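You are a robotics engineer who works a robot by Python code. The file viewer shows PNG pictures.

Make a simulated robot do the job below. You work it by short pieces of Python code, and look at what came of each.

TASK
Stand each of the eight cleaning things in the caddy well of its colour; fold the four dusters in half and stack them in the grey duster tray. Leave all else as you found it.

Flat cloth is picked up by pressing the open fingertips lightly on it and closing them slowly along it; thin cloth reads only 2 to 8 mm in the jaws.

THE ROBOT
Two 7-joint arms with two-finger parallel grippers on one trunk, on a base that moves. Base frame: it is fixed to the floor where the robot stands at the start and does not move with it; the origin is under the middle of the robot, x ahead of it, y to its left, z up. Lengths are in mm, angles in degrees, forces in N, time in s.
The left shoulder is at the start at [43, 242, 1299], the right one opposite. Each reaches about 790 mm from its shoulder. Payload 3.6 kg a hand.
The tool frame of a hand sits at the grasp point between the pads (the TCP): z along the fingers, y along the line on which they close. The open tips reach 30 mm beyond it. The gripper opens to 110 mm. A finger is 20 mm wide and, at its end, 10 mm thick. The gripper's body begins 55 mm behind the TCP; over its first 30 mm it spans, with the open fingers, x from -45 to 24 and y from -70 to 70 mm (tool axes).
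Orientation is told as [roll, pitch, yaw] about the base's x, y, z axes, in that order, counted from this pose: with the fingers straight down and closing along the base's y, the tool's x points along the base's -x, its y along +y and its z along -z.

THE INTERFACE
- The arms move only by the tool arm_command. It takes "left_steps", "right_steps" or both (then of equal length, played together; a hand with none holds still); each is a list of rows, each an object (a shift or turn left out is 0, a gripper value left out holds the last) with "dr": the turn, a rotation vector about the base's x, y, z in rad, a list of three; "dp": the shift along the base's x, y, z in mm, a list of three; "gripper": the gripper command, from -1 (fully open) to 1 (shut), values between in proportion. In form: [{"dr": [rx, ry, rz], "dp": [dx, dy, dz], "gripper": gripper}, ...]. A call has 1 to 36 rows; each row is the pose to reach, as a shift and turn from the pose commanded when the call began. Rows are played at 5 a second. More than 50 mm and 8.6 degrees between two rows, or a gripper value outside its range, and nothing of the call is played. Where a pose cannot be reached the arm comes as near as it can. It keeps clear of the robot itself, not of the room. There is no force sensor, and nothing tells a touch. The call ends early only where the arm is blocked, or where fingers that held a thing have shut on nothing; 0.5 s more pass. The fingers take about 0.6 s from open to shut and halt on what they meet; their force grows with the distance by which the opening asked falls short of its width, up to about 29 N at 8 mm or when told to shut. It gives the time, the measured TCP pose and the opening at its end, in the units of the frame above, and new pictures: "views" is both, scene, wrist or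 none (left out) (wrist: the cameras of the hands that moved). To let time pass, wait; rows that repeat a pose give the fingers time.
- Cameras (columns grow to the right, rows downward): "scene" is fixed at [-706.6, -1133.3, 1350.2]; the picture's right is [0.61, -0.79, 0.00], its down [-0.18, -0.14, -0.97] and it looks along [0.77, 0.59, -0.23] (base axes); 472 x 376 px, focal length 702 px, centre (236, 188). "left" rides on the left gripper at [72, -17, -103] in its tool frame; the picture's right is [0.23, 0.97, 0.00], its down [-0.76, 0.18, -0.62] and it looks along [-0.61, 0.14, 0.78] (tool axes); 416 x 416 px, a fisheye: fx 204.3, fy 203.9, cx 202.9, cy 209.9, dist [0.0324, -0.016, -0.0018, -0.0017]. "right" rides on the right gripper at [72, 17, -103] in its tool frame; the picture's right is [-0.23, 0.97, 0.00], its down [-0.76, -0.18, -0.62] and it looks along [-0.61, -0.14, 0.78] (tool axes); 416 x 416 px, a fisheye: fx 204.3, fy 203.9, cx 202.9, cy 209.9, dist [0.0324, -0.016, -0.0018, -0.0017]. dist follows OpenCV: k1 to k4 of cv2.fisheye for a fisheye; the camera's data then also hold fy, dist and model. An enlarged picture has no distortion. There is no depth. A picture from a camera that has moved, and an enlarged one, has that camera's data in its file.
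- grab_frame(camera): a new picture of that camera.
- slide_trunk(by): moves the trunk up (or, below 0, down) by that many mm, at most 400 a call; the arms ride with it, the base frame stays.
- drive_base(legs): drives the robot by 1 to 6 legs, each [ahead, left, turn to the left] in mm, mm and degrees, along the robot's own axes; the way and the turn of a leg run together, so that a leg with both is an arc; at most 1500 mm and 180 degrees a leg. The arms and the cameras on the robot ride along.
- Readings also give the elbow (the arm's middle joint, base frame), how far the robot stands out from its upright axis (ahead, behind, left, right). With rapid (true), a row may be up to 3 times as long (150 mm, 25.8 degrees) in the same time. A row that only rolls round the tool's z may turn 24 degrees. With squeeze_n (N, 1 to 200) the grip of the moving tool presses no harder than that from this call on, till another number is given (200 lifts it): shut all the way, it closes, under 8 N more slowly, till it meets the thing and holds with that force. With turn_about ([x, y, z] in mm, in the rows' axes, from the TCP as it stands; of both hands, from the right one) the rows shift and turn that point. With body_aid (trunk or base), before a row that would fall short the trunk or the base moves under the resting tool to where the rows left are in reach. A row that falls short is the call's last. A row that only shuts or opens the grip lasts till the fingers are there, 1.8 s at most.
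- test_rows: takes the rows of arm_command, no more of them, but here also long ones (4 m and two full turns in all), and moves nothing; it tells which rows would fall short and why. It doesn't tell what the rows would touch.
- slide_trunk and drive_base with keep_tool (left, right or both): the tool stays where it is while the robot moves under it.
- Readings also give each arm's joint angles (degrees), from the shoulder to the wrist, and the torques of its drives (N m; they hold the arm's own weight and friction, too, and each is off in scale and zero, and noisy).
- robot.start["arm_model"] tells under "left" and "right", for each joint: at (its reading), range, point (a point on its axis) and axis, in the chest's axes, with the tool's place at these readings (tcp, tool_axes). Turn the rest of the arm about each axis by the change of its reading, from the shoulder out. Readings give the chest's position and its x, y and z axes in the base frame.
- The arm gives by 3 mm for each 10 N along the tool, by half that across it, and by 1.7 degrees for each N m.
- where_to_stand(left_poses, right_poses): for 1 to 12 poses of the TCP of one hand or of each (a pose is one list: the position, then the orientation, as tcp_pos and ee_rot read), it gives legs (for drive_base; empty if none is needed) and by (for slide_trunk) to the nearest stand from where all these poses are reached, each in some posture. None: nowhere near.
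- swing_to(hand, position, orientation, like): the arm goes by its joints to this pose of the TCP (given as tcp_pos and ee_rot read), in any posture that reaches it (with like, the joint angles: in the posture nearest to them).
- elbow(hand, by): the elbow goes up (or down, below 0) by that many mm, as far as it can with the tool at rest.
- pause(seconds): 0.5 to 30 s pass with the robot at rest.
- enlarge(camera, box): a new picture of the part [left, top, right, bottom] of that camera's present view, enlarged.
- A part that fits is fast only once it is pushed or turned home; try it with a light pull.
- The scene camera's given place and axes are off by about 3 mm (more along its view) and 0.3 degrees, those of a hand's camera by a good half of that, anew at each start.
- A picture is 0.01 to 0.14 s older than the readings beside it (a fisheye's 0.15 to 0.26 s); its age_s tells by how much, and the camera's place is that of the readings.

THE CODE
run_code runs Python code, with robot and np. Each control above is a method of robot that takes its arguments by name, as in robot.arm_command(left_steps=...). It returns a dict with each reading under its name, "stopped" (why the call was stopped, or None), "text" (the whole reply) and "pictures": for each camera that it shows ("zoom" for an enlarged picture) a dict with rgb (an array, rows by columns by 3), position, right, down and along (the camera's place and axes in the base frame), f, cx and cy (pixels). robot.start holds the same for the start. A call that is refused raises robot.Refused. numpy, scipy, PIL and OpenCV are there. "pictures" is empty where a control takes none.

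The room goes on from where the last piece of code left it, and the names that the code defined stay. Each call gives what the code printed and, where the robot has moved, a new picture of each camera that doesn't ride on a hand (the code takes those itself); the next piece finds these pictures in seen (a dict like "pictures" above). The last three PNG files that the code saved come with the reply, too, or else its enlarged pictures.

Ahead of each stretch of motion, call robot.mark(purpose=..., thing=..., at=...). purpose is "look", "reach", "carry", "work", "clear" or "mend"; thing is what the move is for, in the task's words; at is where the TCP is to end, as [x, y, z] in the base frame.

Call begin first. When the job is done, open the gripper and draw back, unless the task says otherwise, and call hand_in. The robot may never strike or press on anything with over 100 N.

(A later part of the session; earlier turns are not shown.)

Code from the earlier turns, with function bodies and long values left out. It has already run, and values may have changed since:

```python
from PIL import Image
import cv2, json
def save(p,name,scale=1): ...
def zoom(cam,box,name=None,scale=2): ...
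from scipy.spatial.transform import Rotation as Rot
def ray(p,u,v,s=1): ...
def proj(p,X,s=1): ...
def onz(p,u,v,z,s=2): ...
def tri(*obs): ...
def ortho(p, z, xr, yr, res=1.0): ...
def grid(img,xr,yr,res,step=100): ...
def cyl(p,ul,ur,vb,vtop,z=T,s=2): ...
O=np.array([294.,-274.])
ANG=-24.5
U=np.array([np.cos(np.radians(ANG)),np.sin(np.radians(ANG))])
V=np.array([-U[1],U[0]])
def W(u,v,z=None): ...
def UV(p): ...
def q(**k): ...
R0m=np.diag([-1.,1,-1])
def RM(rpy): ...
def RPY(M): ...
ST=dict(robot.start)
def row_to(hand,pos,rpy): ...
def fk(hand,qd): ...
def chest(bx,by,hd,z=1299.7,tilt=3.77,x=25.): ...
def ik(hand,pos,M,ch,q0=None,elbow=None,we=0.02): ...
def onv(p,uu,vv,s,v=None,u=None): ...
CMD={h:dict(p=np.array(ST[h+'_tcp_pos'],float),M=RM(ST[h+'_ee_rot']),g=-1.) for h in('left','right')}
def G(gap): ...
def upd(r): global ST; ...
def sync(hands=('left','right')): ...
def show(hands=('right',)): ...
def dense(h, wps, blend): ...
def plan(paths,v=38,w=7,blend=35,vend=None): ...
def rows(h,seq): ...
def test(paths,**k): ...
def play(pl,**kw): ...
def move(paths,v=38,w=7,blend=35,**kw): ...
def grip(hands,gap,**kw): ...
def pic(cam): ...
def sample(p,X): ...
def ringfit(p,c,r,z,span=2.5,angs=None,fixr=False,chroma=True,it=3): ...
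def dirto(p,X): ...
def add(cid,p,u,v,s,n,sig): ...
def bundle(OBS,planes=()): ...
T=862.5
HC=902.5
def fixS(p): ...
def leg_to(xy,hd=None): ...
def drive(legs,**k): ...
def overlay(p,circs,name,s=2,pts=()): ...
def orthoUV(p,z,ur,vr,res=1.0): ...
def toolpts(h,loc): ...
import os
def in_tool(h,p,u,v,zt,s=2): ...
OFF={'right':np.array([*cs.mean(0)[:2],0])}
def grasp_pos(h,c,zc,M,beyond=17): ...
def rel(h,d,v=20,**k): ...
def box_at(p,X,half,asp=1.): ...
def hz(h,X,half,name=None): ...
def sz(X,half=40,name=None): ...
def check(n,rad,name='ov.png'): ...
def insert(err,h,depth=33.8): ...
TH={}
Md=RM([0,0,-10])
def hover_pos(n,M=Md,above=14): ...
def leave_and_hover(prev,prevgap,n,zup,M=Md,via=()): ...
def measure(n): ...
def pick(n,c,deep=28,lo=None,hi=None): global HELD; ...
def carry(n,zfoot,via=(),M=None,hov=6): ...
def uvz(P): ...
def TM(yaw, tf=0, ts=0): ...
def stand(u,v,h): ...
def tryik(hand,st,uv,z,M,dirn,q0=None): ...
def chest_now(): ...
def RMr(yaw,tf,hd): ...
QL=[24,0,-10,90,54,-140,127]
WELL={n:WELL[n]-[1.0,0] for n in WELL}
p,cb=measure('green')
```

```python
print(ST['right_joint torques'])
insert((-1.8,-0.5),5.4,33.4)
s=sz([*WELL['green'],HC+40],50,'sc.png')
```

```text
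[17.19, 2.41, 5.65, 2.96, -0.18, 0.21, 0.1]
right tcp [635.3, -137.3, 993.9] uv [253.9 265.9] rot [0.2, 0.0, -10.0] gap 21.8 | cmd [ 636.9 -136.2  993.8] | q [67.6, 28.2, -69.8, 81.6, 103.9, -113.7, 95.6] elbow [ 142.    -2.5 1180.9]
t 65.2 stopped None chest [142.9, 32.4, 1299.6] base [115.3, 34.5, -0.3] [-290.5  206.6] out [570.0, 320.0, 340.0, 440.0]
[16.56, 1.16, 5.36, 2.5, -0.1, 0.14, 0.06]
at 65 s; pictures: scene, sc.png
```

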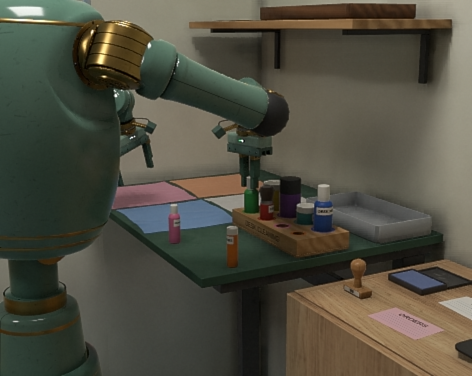

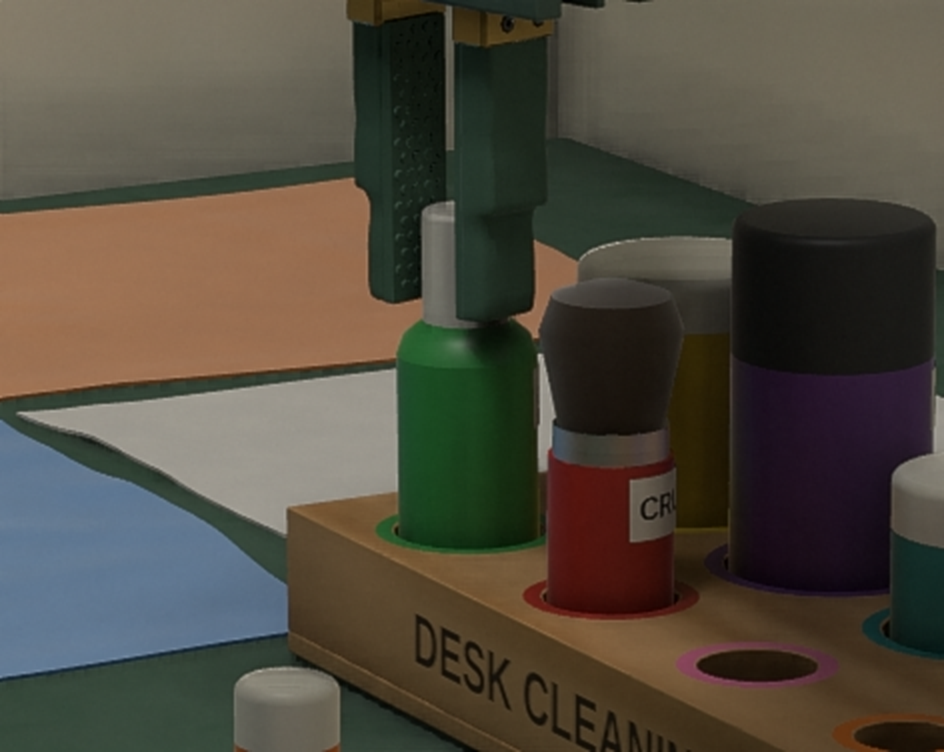

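```python
TH['pink']['c']=TH['pink']['c']-[2,0]
leave_and_hover('green cleaning bottle',38,'pink',1034,via=[(W(180,258,1030),Md,38)]) if False else None
n='pink';p0=CMD['right']['p'].copy();hp=hover_pos(n)
robot.mark(purpose='clear',thing='green cleaning bottle',at=[p0[0],p0[1],1034])
grip('right',38)
robot.mark(purpose='reach',thing='pink cleaning bottle',at=(hp-[0,0,32]).tolist())
path={'right':[([p0[0],p0[1],1034],),(hp+[25,-8,18],Md),(hp,Md)]}
assert test(path,blend=25);move(path,blend=25);show()
p,cb=measure('pink')
```

```text
test 8 every row is in reach
right tcp [434.2, -66.5, 993.7] uv [ 41.5 247. ] rot [0.0, -0.1, -10.0] gap 37.8 | cmd [435.6 -65.8 993.3] | q [65.2, 32.5, -84.2, 125.1, 104.1, -117.4, 139.2] elbow [ 135.   -26.5 1169.2]
t 67.8 stopped None chest [142.9, 32.6, 1300.3] base [115.3, 34.5, -0.3] [-290.5  206.6] out [560.0, 320.0, 340.0, 450.0]
foot [433.7 -68.1] 34 was [433.6 -67.4]
at 68 s; pictures: scene, ov.png
```

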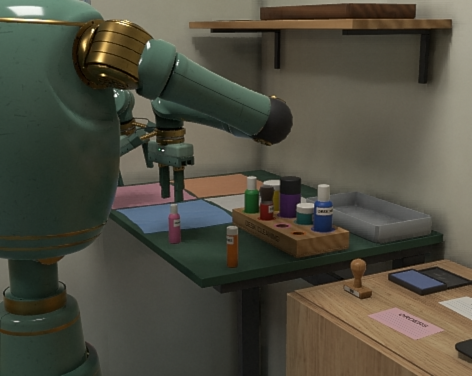

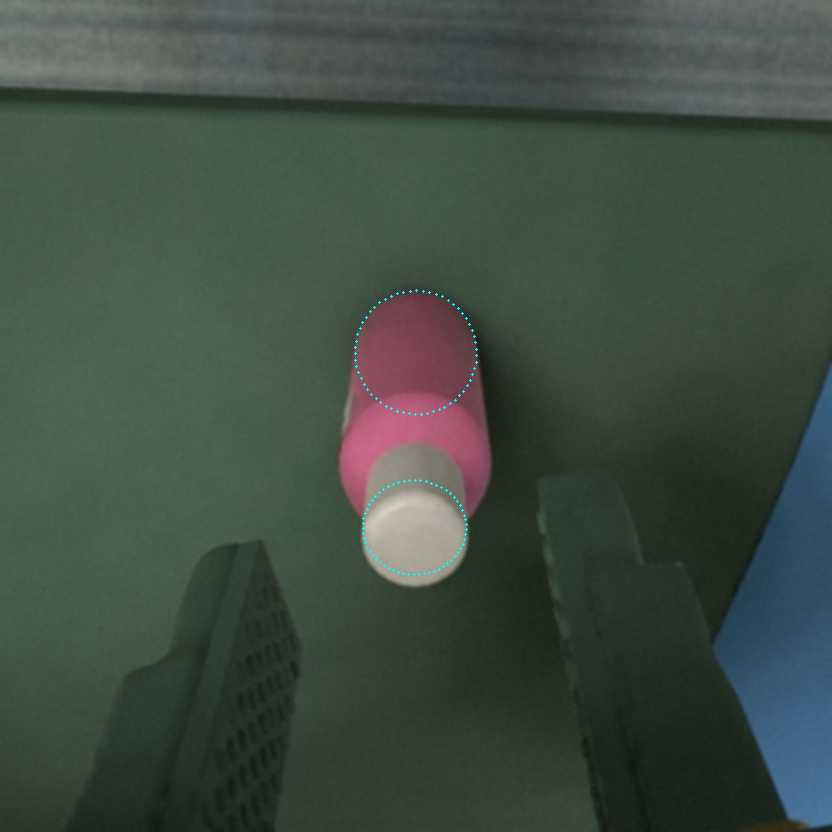

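```python
WELL={n:WELL[n]-[1.0,0] for n in WELL}
pick('pink',cb+[.3,-.2],deep=15.5)
carry('pink',HC+20,via=[(W(205,130),HC+20)],hov=7)
err,B=check('pink',TH['pink']['r'])
```

```text
gap 15.3 tcp [435.8, -67.0, 963.6]
foot in grip [434.2 -69.4] 34
held [  1.2  -2.6 101.1]
test 12 every row is in reach
right tcp [578.4, -268.9, 1010.6] uv [256.7 122.6] rot [0.2, -0.3, -10.0] gap 15.3 | cmd [ 579.8 -268.1 1010.4] | q [62.4, 52.6, -65.3, 99.5, 108.0, -111.8, 88.6] elbow [ 115.9 -131.9 1199.9]
t 72.2 stopped None chest [142.7, 32.5, 1300.5] base [115.2, 34.5, -0.3] [-290.6  206.6] out [560.0, 320.0, 340.0, 550.0]
well [ 578.  -271.3] 50 foot [ 577.1 -270.9] 35 B [ 577.3 -271.   909.5] err [0.88, -0.41]
at 72 s; pictures: scene, ov.png, sc.png
```

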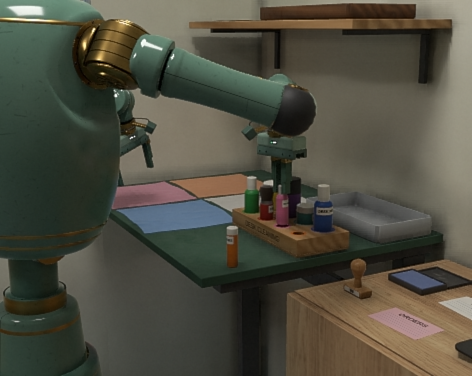

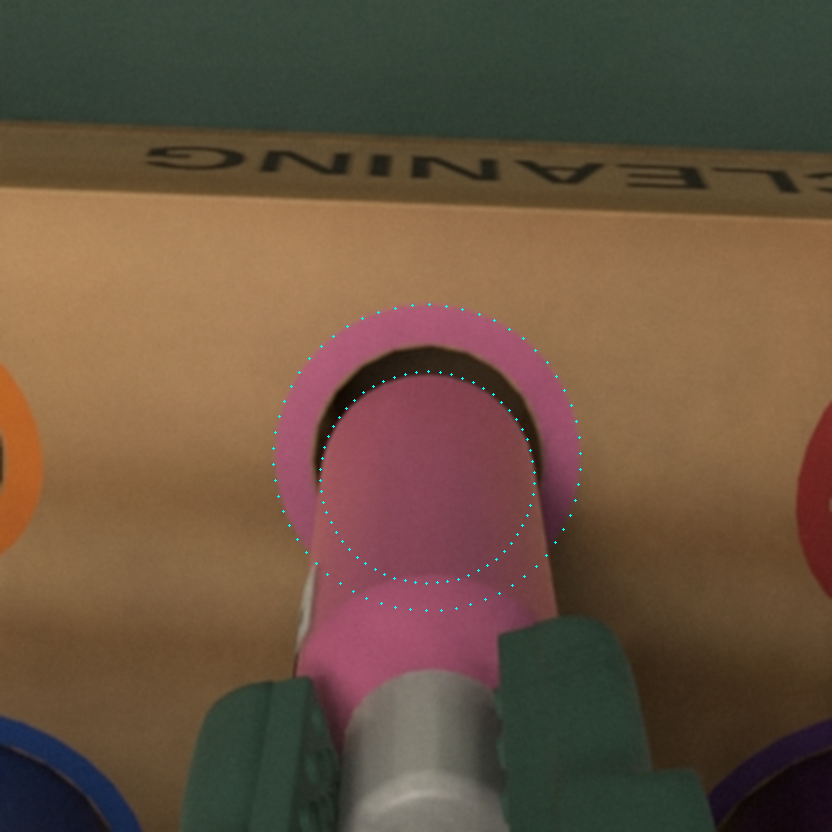

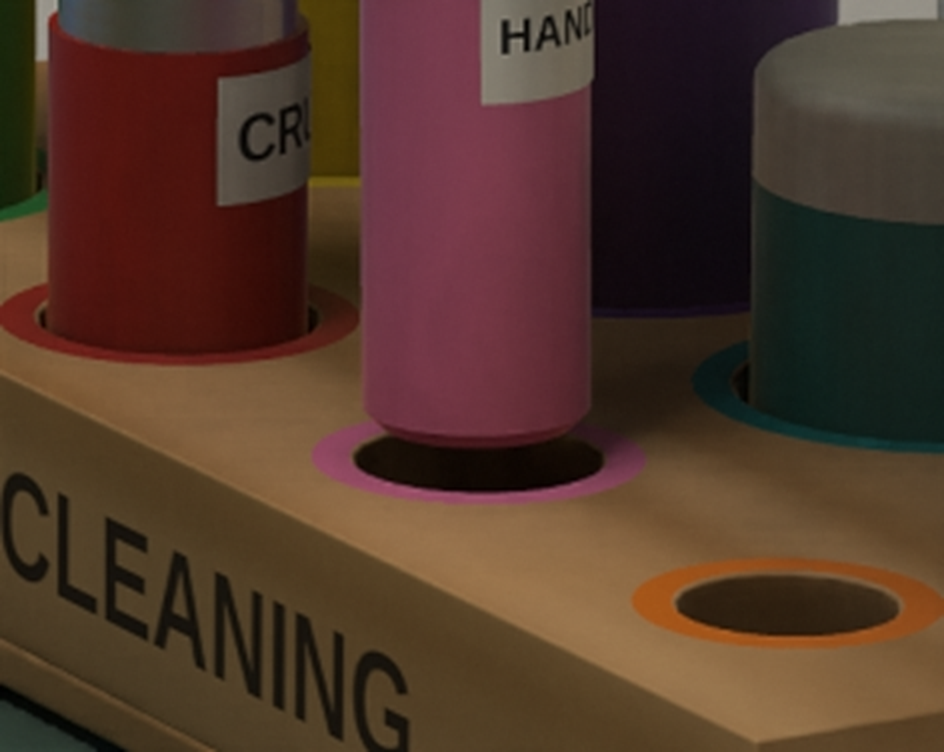

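```python
print(ST['right_joint torques'])
insert((0.6,-0.3),4.9,33.4)
s=sz([*WELL['pink'],HC+40],50,'sc.png')
```

```text
[13.85, 5.89, 5.62, 2.62, -0.11, 0.15, 0.14]
right tcp [578.8, -268.7, 972.2] uv [257.  122.9] rot [0.2, -0.2, -10.0] gap 15.3 | cmd [ 580.4 -268.4  972.1] | q [58.0, 51.0, -65.4, 96.6, 101.8, -106.5, 84.6] elbow [ 110.9 -127.5 1183.1]
t 73.7 stopped None chest [142.9, 32.5, 1300.5] base [115.3, 34.5, -0.3] [-290.5  206.6] out [560.0, 320.0, 340.0, 540.0]
[13.74, 6.67, 5.82, 3.2, -0.01, 0.19, 0.11]
at 74 s; pictures: scene, sc.png
```

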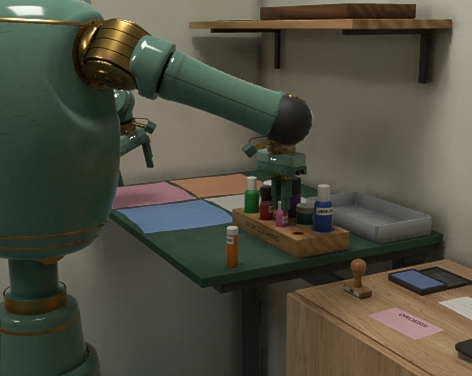

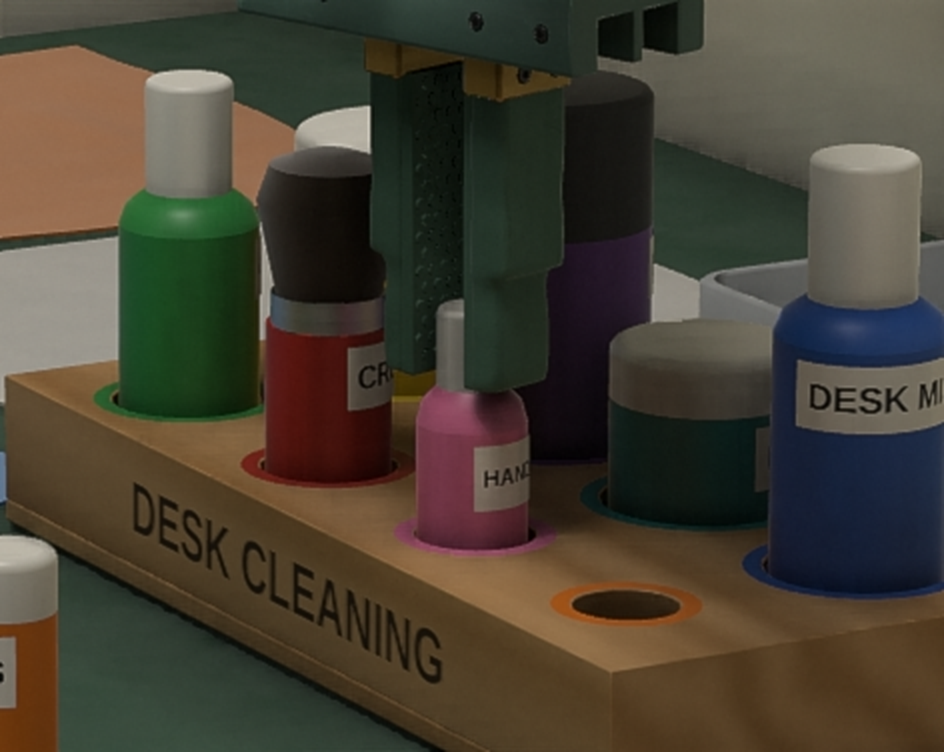

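```python
TH['orange']['c']=TH['orange']['c']-[1.5,1]
n='orange';p0=CMD['right']['p'].copy();hp=hover_pos(n,above=16)
robot.mark(purpose='clear',thing='pink cleaning bottle',at=[p0[0],p0[1],1004])
grip('right',32)
robot.mark(purpose='reach',thing='orange cleaning tube',at=(hp-[0,0,36]).tolist())
path={'right':[([p0[0],p0[1],1004],),(hp+[25,0,8],Md,43),(hp,Md)]}
assert test(path,blend=20);move(path,blend=20);show()
p,cb=measure('orange')
```

```text
test 7 every row is in reach
right tcp [382.9, -276.6, 990.9] uv [82.  34.5] rot [-0.1, -0.1, -10.0] gap 41.4 | cmd [ 385.  -275.8  990.5] | q [46.3, 79.0, -69.2, 140.2, 93.4, -96.1, 100.5] elbow [  34.6 -244.6 1242.9]
t 76.3 stopped None chest [142.7, 32.5, 1300.5] base [115.3, 34.5, -0.3] [-290.5  206.6] out [560.0, 320.0, 340.0, 610.0]
foot [ 383.  -278.6] 34 was [ 383.  -277.5]
at 76 s; pictures: scene, ov.png
```

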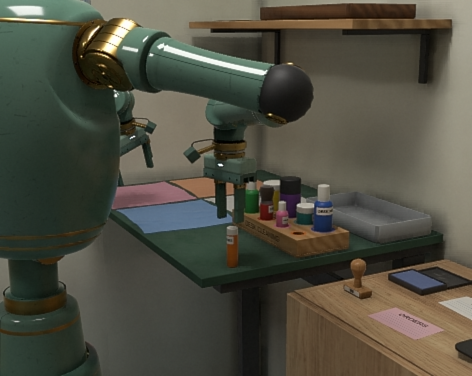

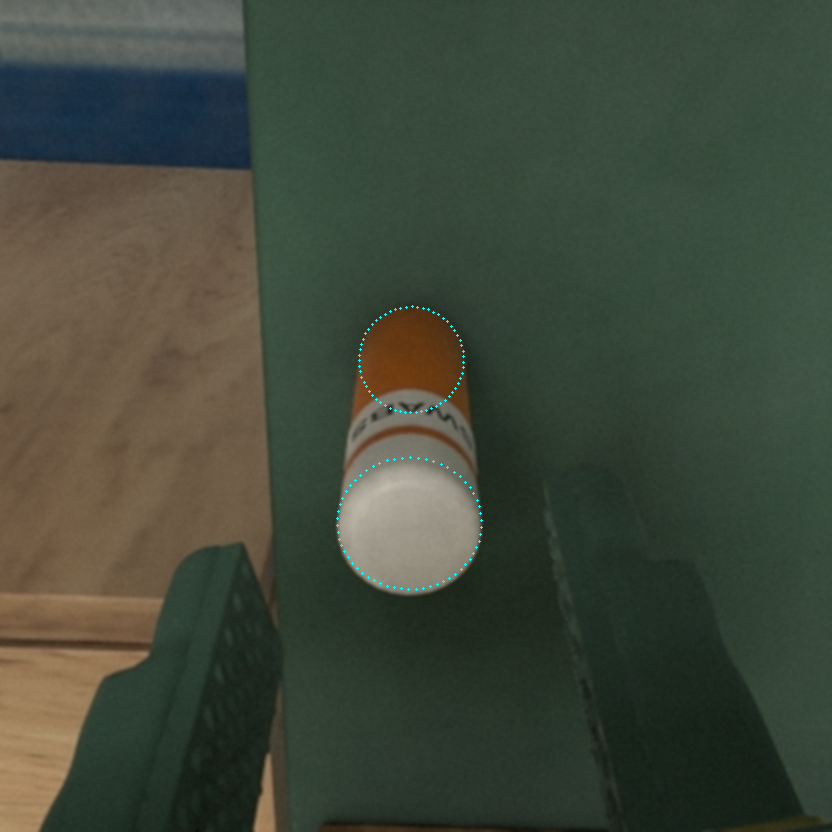

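```python
WELL['orange']=WELL['orange']+[1,0]
pick('orange',cb+[.3,-.2],deep=19)
carry('orange',HC+20,hov=7)
err,B=check('orange',TH['orange']['r'])
```

```text
gap 21.6 tcp [385.5, -277.2, 955.3]
foot in grip [ 384.5 -278.5] 34
held [ 0.7 -1.3 92.8]
test 10 every row is in reach
right tcp [550.5, -332.1, 1001.5] uv [257.5  53.5] rot [0.2, 0.0, -9.9] gap 21.6 | cmd [ 551.5 -331.3 1002.1] | q [57.1, 62.8, -62.5, 102.2, 107.1, -106.2, 78.9] elbow [  88.4 -181.6 1212.1]
t 80.4 stopped None chest [142.7, 32.5, 1300.5] base [115.2, 34.5, -0.3] [-290.6  206.6] out [560.0, 320.0, 340.0, 580.0]
well [ 550.2 -333.2] 50 foot [ 549.3 -333.2] 35 B [ 549.6 -332.9  908.7] err [0.91, 0.02]
at 80 s; pictures: scene, ov.png, sc.png
```

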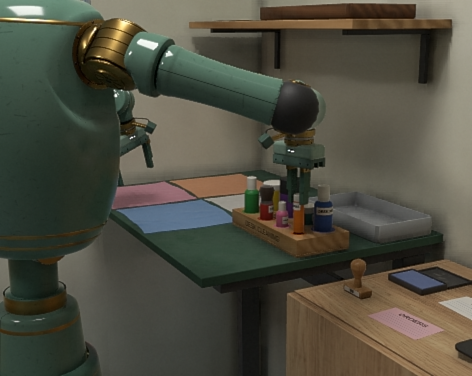

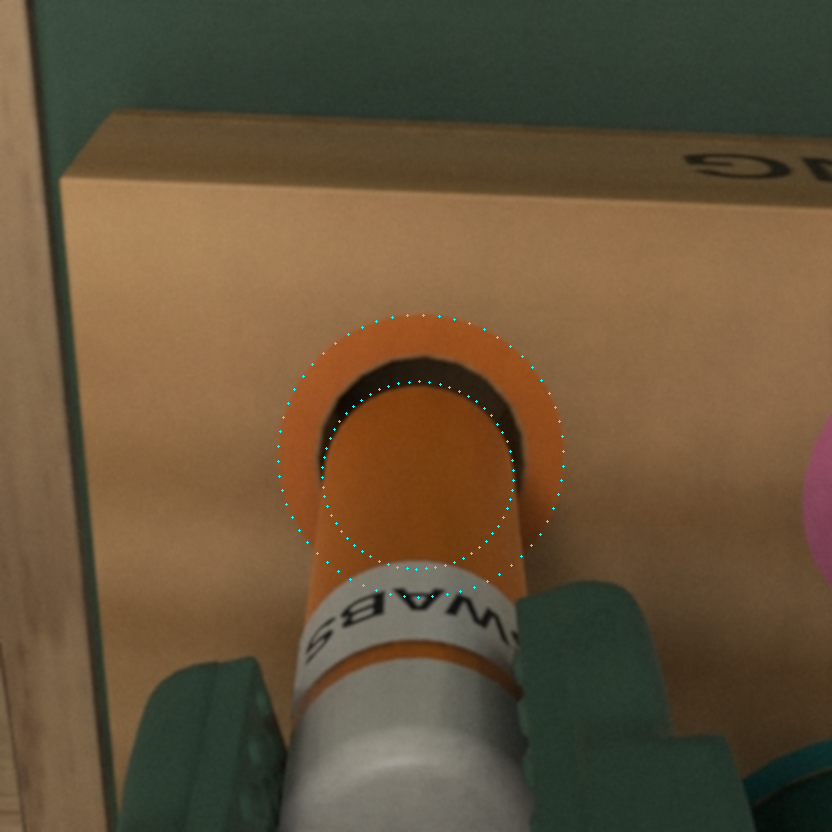

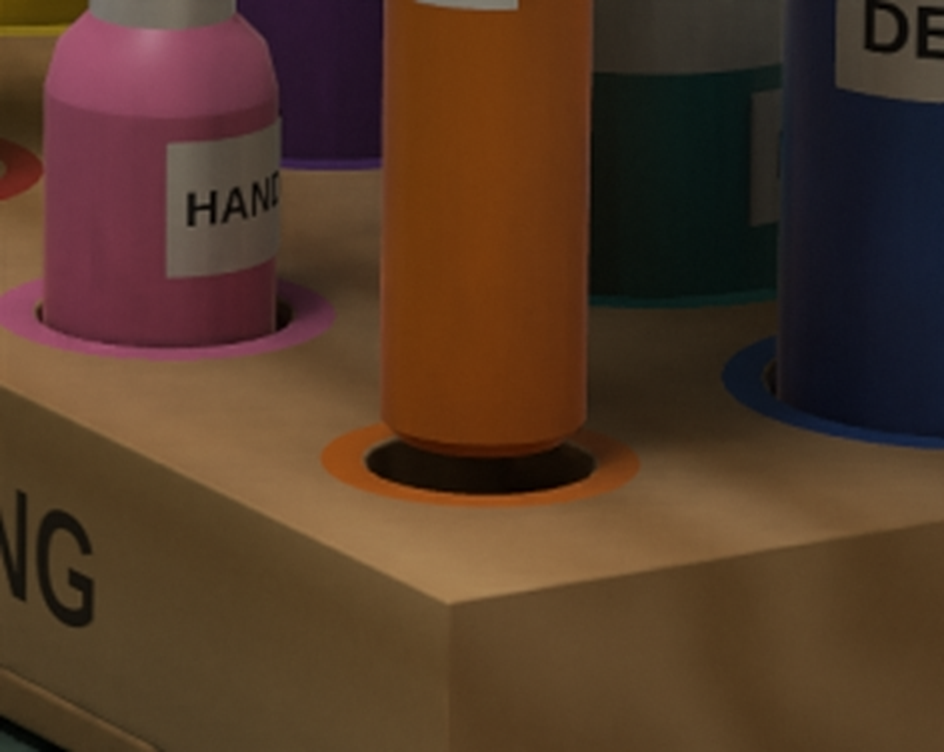

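```python
print(ST['right_joint torques'])
insert((0.3,0.2),3.5,33.4)
s=sz([*WELL['pink'],HC+30],65,'sc.png')
L3=pic('left');save(L3,'l3.png',2)
ur=(-30,700);vr=(230,930)
def orthoUV(p,z,ur,vr,res=1.0):
    us=np.arange(ur[1],ur[0],-res); vs=np.arange(vr[1],vr[0],-res)
    A,B=np.meshgrid(us,vs,indexing='ij');Pw=np.concatenate([(O+A[...,None]*U+B[...,None]*V).reshape(-1,2),np.full((A.size,1),z)],1)
    uv=proj(p,Pw).reshape(A.shape+(2,)).astype(np.float32)-0.5
    uv[((Pw-p['position'])@p['along']).reshape(A.shape)<0]=-10
    return cv2.remap(p['rgb'],uv[...,0],uv[...,1],cv2.INTER_CUBIC)
ZS=fixS(zoom('scene',[100,150,320,260]))
grid(orthoUV(ZS,T+1.5,ur,vr,.8),ur,vr,.8,50).save('o.png')
```

```text
[11.61, 8.73, 5.69, 2.39, -0.11, 0.2, 0.12]
right tcp [550.2, -332.6, 964.8] uv [257.4  52.9] rot [0.2, 0.0, -9.9] gap 21.6 | cmd [ 551.8 -331.1  965.2] | q [53.0, 61.1, -62.8, 99.4, 101.4, -100.7, 75.3] elbow [  86.2 -177.2 1195.9]
t 82.0 stopped None chest [142.7, 32.5, 1300.5] base [115.3, 34.5, -0.3] [-290.5  206.6] out [560.0, 320.0, 340.0, 580.0]
[11.68, 9.57, 5.84, 2.37, -0.03, 0.15, 0.06]
at 82 s; pictures: scene, sc.png, l3.png, o.png
```

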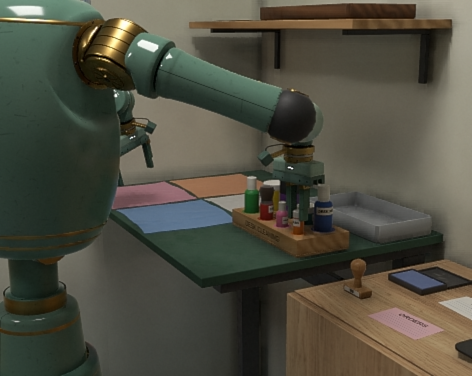

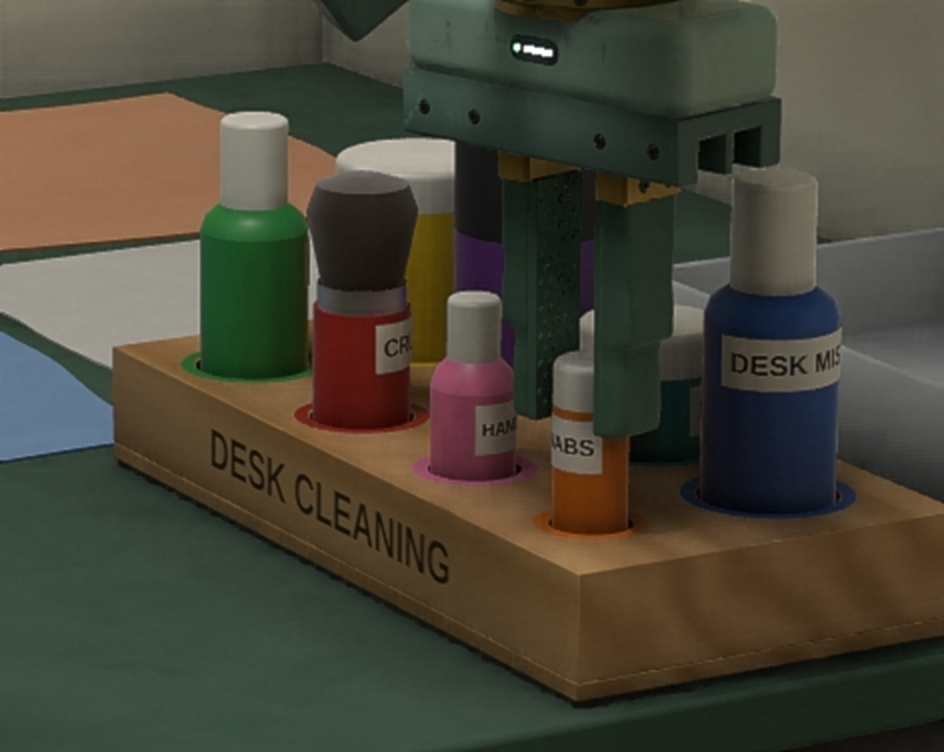

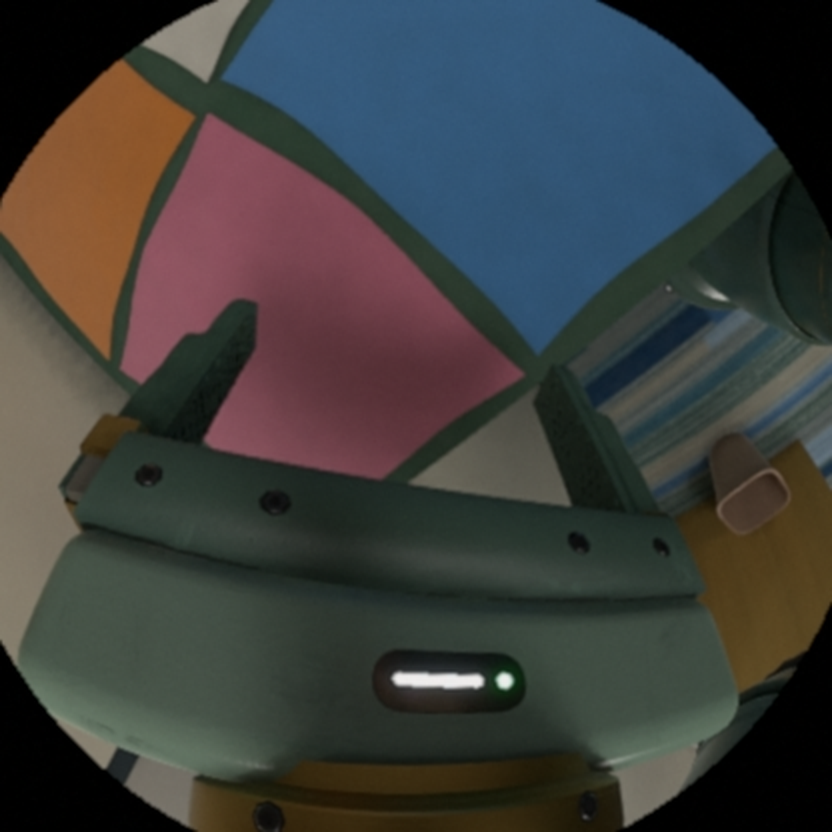

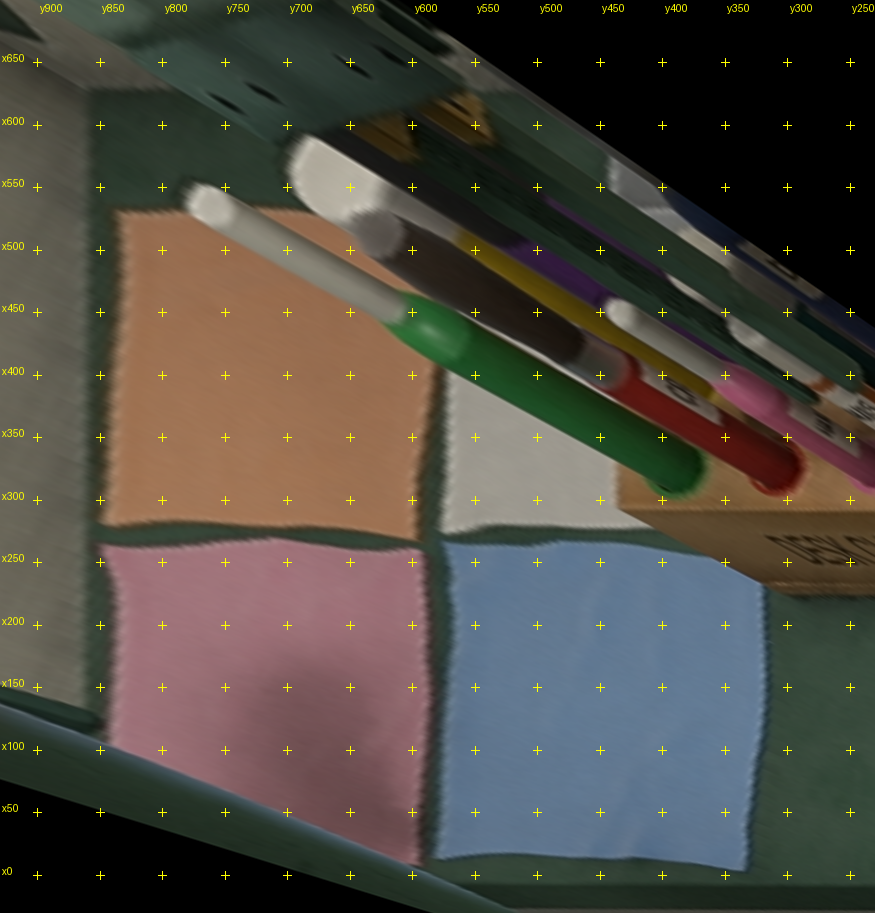

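```python
def rp(x,y,z):
    bx,by,hd=ST['robot x, y, heading'];a=np.radians(hd);return np.array([bx+x*np.cos(a)-y*np.sin(a),by+x*np.sin(a)+y*np.cos(a),z])
hd=ST['robot x, y, heading'][2]
S1=(-310,385,0)
print(tryik('left',S1,(140,545),893,TM(87.5),(.3,-1),QL),tryik('left',S1,(140,545),960,TM(87.5,5),(.3,-1),QL))
p0=CMD['right']['p'].copy()
robot.mark(purpose='clear',thing='orange cleaning tube',at=[p0[0],p0[1],1002])
grip('right',36)
PL=rp(452,160,962);PR=rp(442,-33,962);Mh=RMr(87.5,4,hd)
l0=CMD['left']['p'].copy()
path={'right':[([p0[0],p0[1],1004],),(W(165,75,1004),[0,0,10],50),(PR,Mh,60)],'left':[(None,),(None,),(PL,Mh,60)]}
print(UV(PL),UV(PR))
test(path,blend=[15,50])
```

```text
left (-310, 385, 0) (140, 545) q [  27.    8.  -24.   90.   69. -137.  164.] err 0.1 elbow [-120.  657. 1023.] d 467
left (-310, 385, 0) (140, 545) q [  24.   -5.  -11.  102.   71. -163.  171.] err 0.5 elbow [-130.  595. 1018.] d 425
[  26.6    7.6  -23.9   89.8   68.5 -137.5  164.5] [  24.3   -4.8  -10.6  101.6   71.  -162.5  171. ]
[ 56.1 537.8] [126.1 357.7]
test 16 left hand would fall short: row 16 (row 16: the arm would meet the robot's body; short by 5.0 mm and 1.0 degrees; another posture of the arm reaches the last pose; with body_aid the robot looks for a place from which the rows are in reach)
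at 83 s; pictures: scene
```

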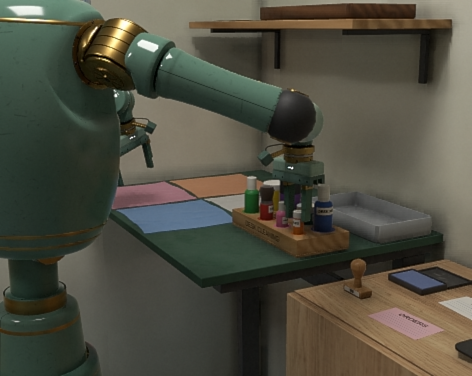

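```python
OFF['left']=np.zeros(3)
def pair(cu,cv,ztip,span,ang=0.,tilt=0.,dzl=0.):
    # ang: turn of the hands' line from the table's v axis; returns TCP poses for the fingertip points
    a=np.radians(ang);dv=np.array([-np.sin(a),np.cos(a)])
    M=(Rot.from_euler('z',ANG+ang,degrees=True)*Rot.from_euler('y',-tilt,degrees=True)*Rot.from_euler('z',90,degrees=True)).as_matrix()@R0m
    out={}
    for h,s in(('left',1),('right',-1)):
        q=np.array([cu,cv])+s*dv*span/2
        out[h]=(W(*q,ztip+(dzl if h=='left' else 0))-M@np.array([0,0,30.]),M)
    return out
Ph=pair(136,448,915,192,-2.5,0);Pd=pair(136,448,862,192,-2.5,0);Pu=pair(150,448,1010,192,0,20)
path={'right':[([p0[0],p0[1],1004],),(W(165,75,1004),[0,0,0],50),(Ph['right'][0]+[0,0,25],Ph['right'][1],60),Ph['right']],'left':[(None,),(None,),(Ph['left'][0]+[0,0,8],TM(87.5,3),60),Ph['left']]}
test(path,blend=[15,50,15])
r=robot.test_rows(**{h+'_steps':rows(h,[(P[h][0],P[h][1],0.) for P in(Ph,Pd,Ph,Pu)]) for h in('left','right')});print(r['text'])
st=(*UV(ST['robot x, y, heading']),ST['robot x, y, heading'][2]-ANG)
for P in(Ph,Pd,Pu): 
    for h in P: print(h,ik(h,P[h][0],P[h][1],chest_now(),ST[h+'_joint angles'])[0])
```

```text
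test 14 every row is in reach
every row is in reach
left [  43.2    0.9  -23.1   71.1   67.7 -137.1  137.8]
right [  60.9   14.8  -75.8   86.7   95.2 -113.    40.8]
left [  42.2    2.2  -27.3   63.4   59.6 -120.7  128.1]
right [  56.8   13.2  -77.7   80.    87.  -104.3   33.4]
left [  38.7    4.9  -19.7   97.6   71.6 -138.8  144.6]
right [  72.9   15.6  -81.7  102.4   97.2 -128.2   60.9]
at 83 s; pictures: scene
```

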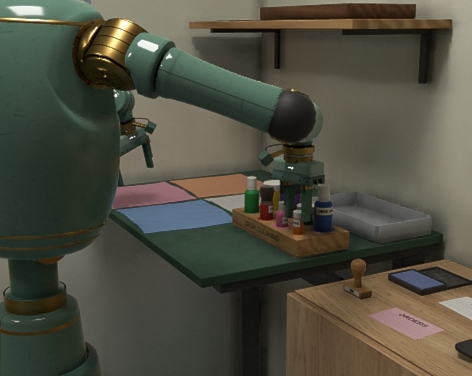

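```python
robot.mark(purpose='reach',thing='blue duster',at=Pd['right'][0].tolist())
move(path,blend=[15,50,15]);show(('left','right'))
L4=pic('left');R6=pic('right')
ur=(-30,320);vr=(270,640)
a=grid(orthoUV(L4,T+1.5,ur,vr,.5),ur,vr,.5,50);b=grid(orthoUV(R6,T+1.5,ur,vr,.5),ur,vr,.5,50)
def side(ims,name):
    im=Image.new('RGB',(sum(i.width for i in ims),max(i.height for i in ims)));x=0
    for i in ims: im.paste(i,(x,0));x+=i.width
    im.save(name)
def IM(p,s=2): return Image.fromarray(p['rgb']).resize((int(p['rgb'].shape[1]*s),int(p['rgb'].shape[0]*s)),Image.LANCZOS)
side([a,b],'o.png');side([IM(L4),IM(R6)],'hands.png')
s=sz(W(136,448,900),90,'sc.png')
```

```text
left tcp [647.1, 162.1, 945.7] uv [140.5 543.3] rot [0.3, 0.0, 62.9] gap 59.8 | cmd [647.1 162.8 945. ] | q [43.7, 1.5, -24.3, 71.0, 69.3, -137.4, 138.8] elbow [-142.4  531.8 1076.9]
right tcp [558.6, -8.7, 944.8] uv [130.8 351.1] rot [0.1, -0.3, 62.7] gap 58.8 | cmd [560.   -8.3 945. ] | q [57.8, 14.4, -71.7, 87.5, 94.1, -116.7, 41.6] elbow [ 105.9   61.5 1126. ]
t 86.1 stopped None chest [142.8, 32.8, 1300.3] base [115.3, 34.5, -0.3] [-290.5  206.6] out [590.0, 320.0, 300.0, 360.0]
at 86 s; pictures: scene, o.png, hands.png, sc.png
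```

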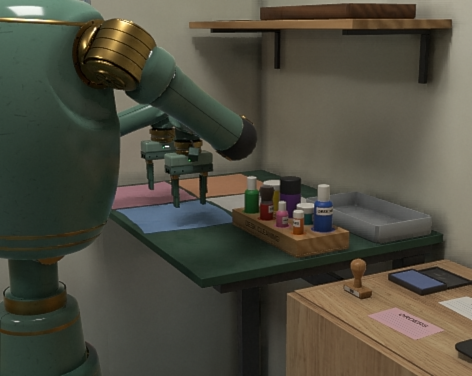

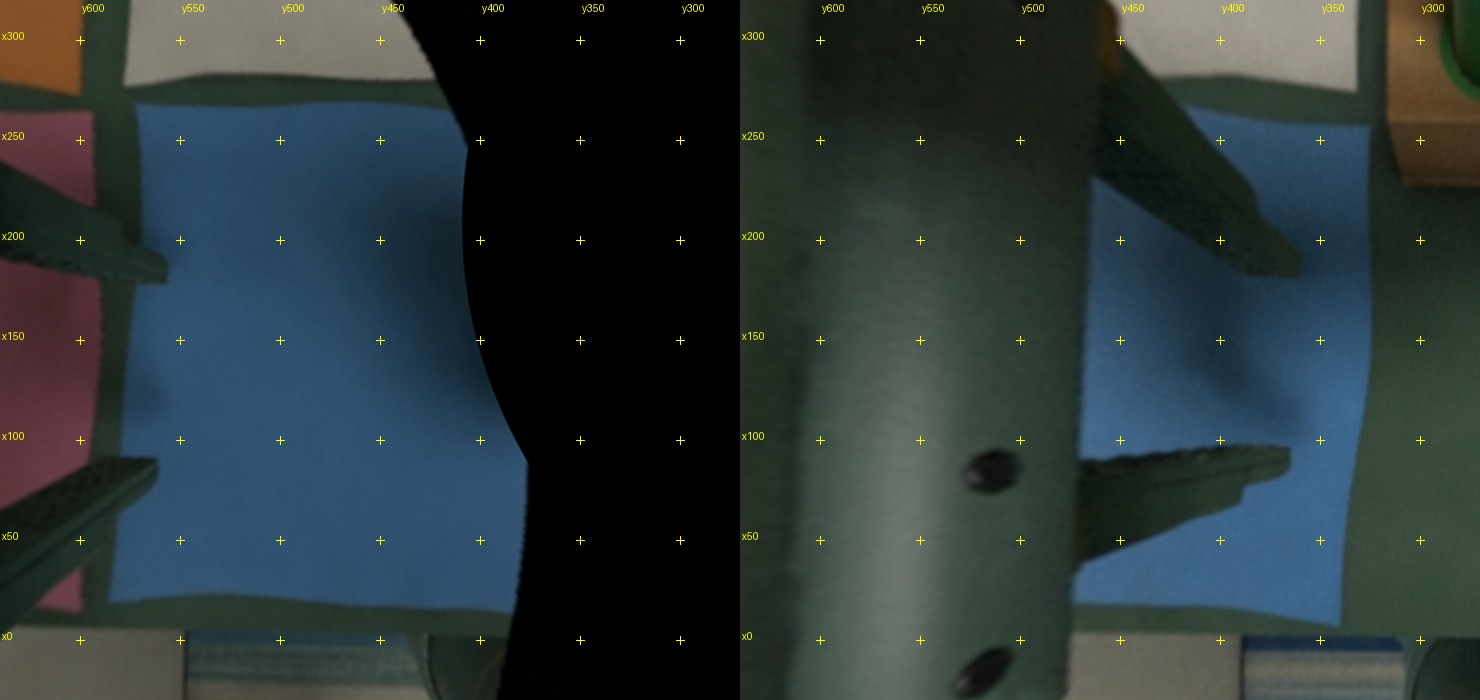

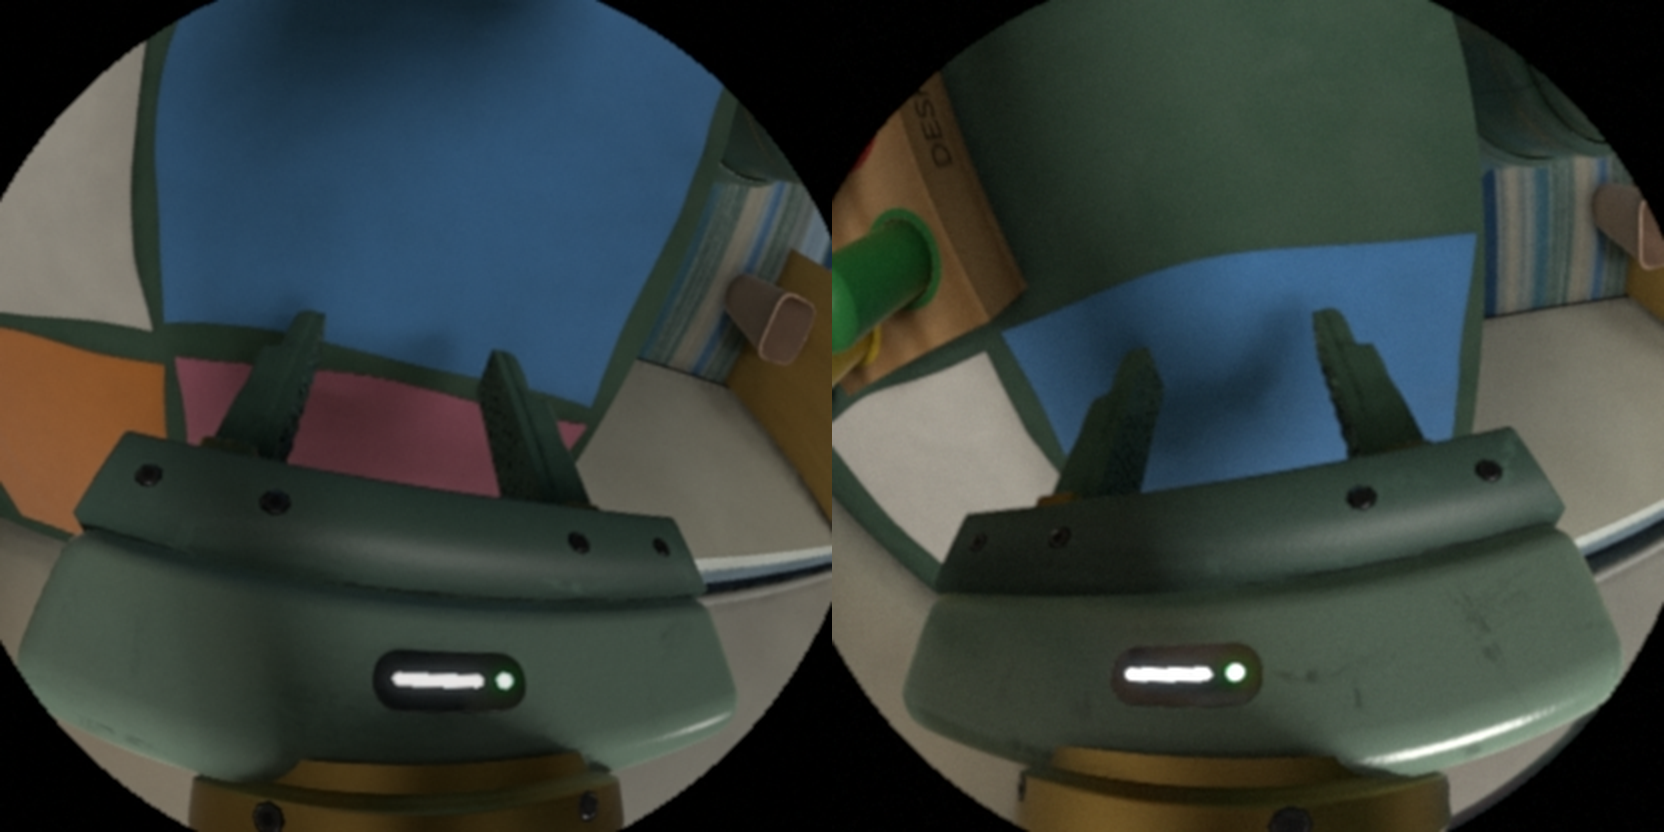

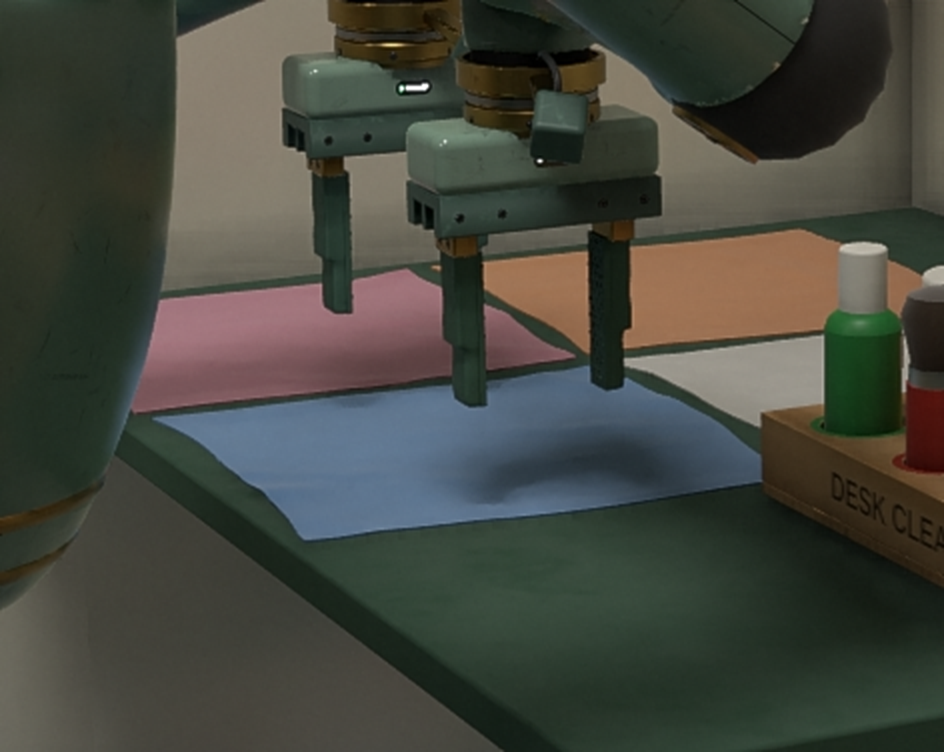

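```python
g=ST['left_finger_gap']/2
Fa=zoom('left',[120,140,190,210]);Fb=zoom('left',[215,160,285,230])
ims=[]
for p,sg in((Fa,-1),(Fb,1)):
    overlay(p,[],'t.png',pts=toolpts('left',[[x,sg*g,30] for x in(-10,10)]));ims.append(Image.open('t.png').copy())
os.remove('t.png');side(ims,'f.png')
```

```text
at 86 s; pictures: f.png
```

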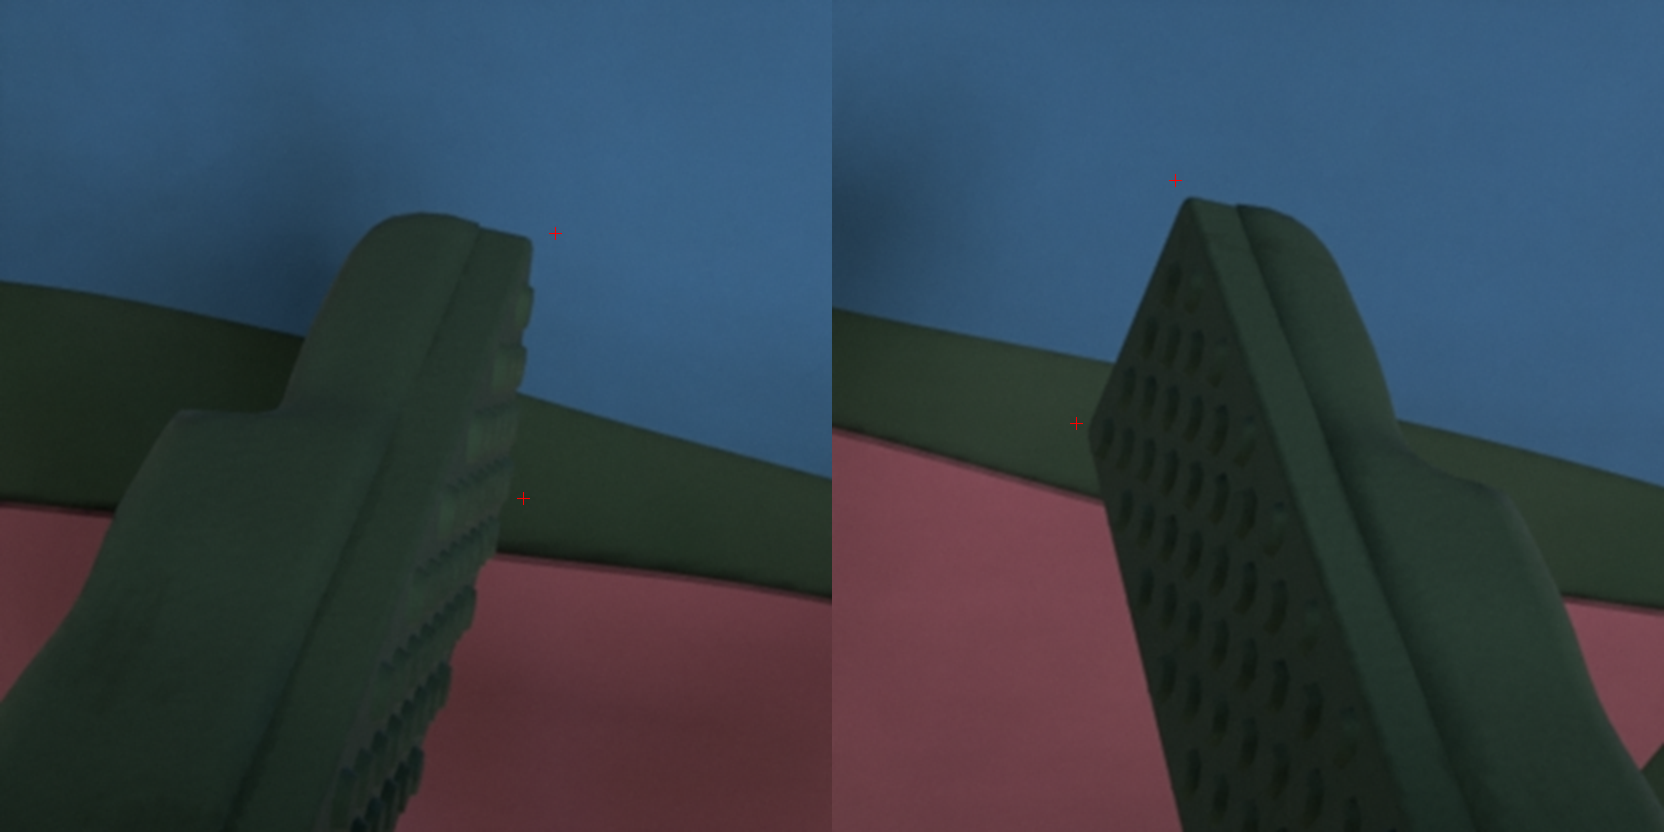

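```python
OFF['left']=np.array([-.7,-.4,0])
def jac(h):
    c,Rc=chest_now();qq=np.array(ST[h+'_joint angles']);p0,R0_,_=fk(h,qq);J=np.zeros((3,7))
    for i in range(7):
        q2=qq.copy();q2[i]+=0.1;p,Rr,_=fk(h,q2);J[:,i]=Rc@((p+Rr[:,2]*30)-(p0+R0_[:,2]*30))/np.radians(0.1)/1000
    return J
def tq(): return {h:np.array(ST[h+'_joint torques']) for h in('left','right')}
def force(t0):
    out={}
    for h in('left','right'):
        J=jac(h);dt=np.array(ST[h+'_joint torques'])-t0[h];wt=np.array([1,1,2,2,5,5,5.])
        out[h]=-np.linalg.lstsq(J.T*wt[:,None],dt*wt,rcond=None)[0]
    return out
def tipgoal(h,uv,z,M):
    bias=CMD[h]['p']-ST[h+'_tcp_pos'];bias[2]=0
    return W(*uv,z)-M@(OFF[h]+[0,0,30])+bias
Mb=TM(87.4)
gl=tipgoal('left',(142.5,547),868,Mb);gr=tipgoal('right',(134,355),868,Mb)
move({'left':[(gl+[0,0,15],Mb),(gl,)],'right':[(gr+[0,0,15],Mb),(gr,)]},v=[25,10],blend=8);show(('left','right'))
t0=tq();z0={h:ST[h+'_tcp_pos'][2]-CMD[h]['p'][2] for h in t0}
def down(dl,dr): return play({h:[(CMD[h]['p']-[0,0,d*a],CMD[h]['M'],CMD[h]['g']) for a in(.6,1)] for h,d in(('left',dl),('right',dr))})
down(5.5,5.5);show(('left','right'));print(t0,tq(),force(t0),{h:ST[h+'_tcp_pos'][2]-CMD[h]['p'][2]-z0[h] for h in t0})
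def look2(name='hands.png',box=(90,70,320,300)):
    a=zoom('left',list(box));b=zoom('right',list(box));side([IM(a),IM(b)],name);return a,b
look2();s=sz(W(136,448,880),50,'sc.png')
```

```text
left tcp [648.6, 164.1, 898.8] uv [141.  545.7] rot [0.3, 0.0, 62.9] gap 59.8 | cmd [649.9 164.9 898. ] | q [43.0, 2.7, -27.9, 63.9, 61.7, -122.5, 129.5] elbow [-146.8  534.5 1074.2]
right tcp [562.4, -4.2, 897.9] uv [132.3 356.8] rot [0.1, -0.3, 62.6] gap 58.8 | cmd [563.5  -3.7 898. ] | q [53.7, 11.7, -71.9, 80.0, 85.5, -109.2, 33.9] elbow [  89.3   69.1 1105.8]
t 88.1 stopped None chest [142.8, 32.7, 1300.3] base [115.3, 34.5, -0.3] [-290.5  206.6] out [590.0, 320.0, 310.0, 350.0]
left tcp [649.1, 164.2, 893.7] uv [141.4 546. ] rot [0.3, 0.0, 62.9] gap 59.8 | cmd [649.9 164.9 892.5] | q [43.1, 2.7, -28.3, 62.8, 61.0, -120.8, 128.4] elbow [-146.8  534.5 1074.2]
right tcp [562.0, -4.3, 892.8] uv [132.  356.6] rot [0.1, -0.3, 62.6] gap 58.8 | cmd [563.5  -3.7 892.5] | q [53.3, 11.6, -72.0, 79.4, 84.7, -108.4, 33.2] elbow [  87.4   70.5 1103.9]
t 88.9 stopped None chest [142.9, 32.7, 1300.3] base [115.3, 34.5, -0.3] [-290.5  206.6] out [590.0, 320.0, 310.0, 350.0]
{'left': array([14.2, -1.7,  2.1,  5.5, -0. , -0. , -0.1]), 'right': array([15.1, -1.5,  4.3,  4.3, -0. ,  0.1,  0.1])} {'left': array([13.8, -1.4,  2.1,  5.3,  0.1,  0.1, -0.1]), 'right': array([14.6, -1.2,  4. ,  4.6,  0. ,  0.1,  0.1])} {'left': array([0.1, 0.3, 0.7]), 'right': array([0.5, 0.2, 0.2])} {'left': np.float64(0.40000000000009095), 'right': np.float64(0.39999999999997726)}
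at 89 s; pictures: scene, hands.png, sc.png
```

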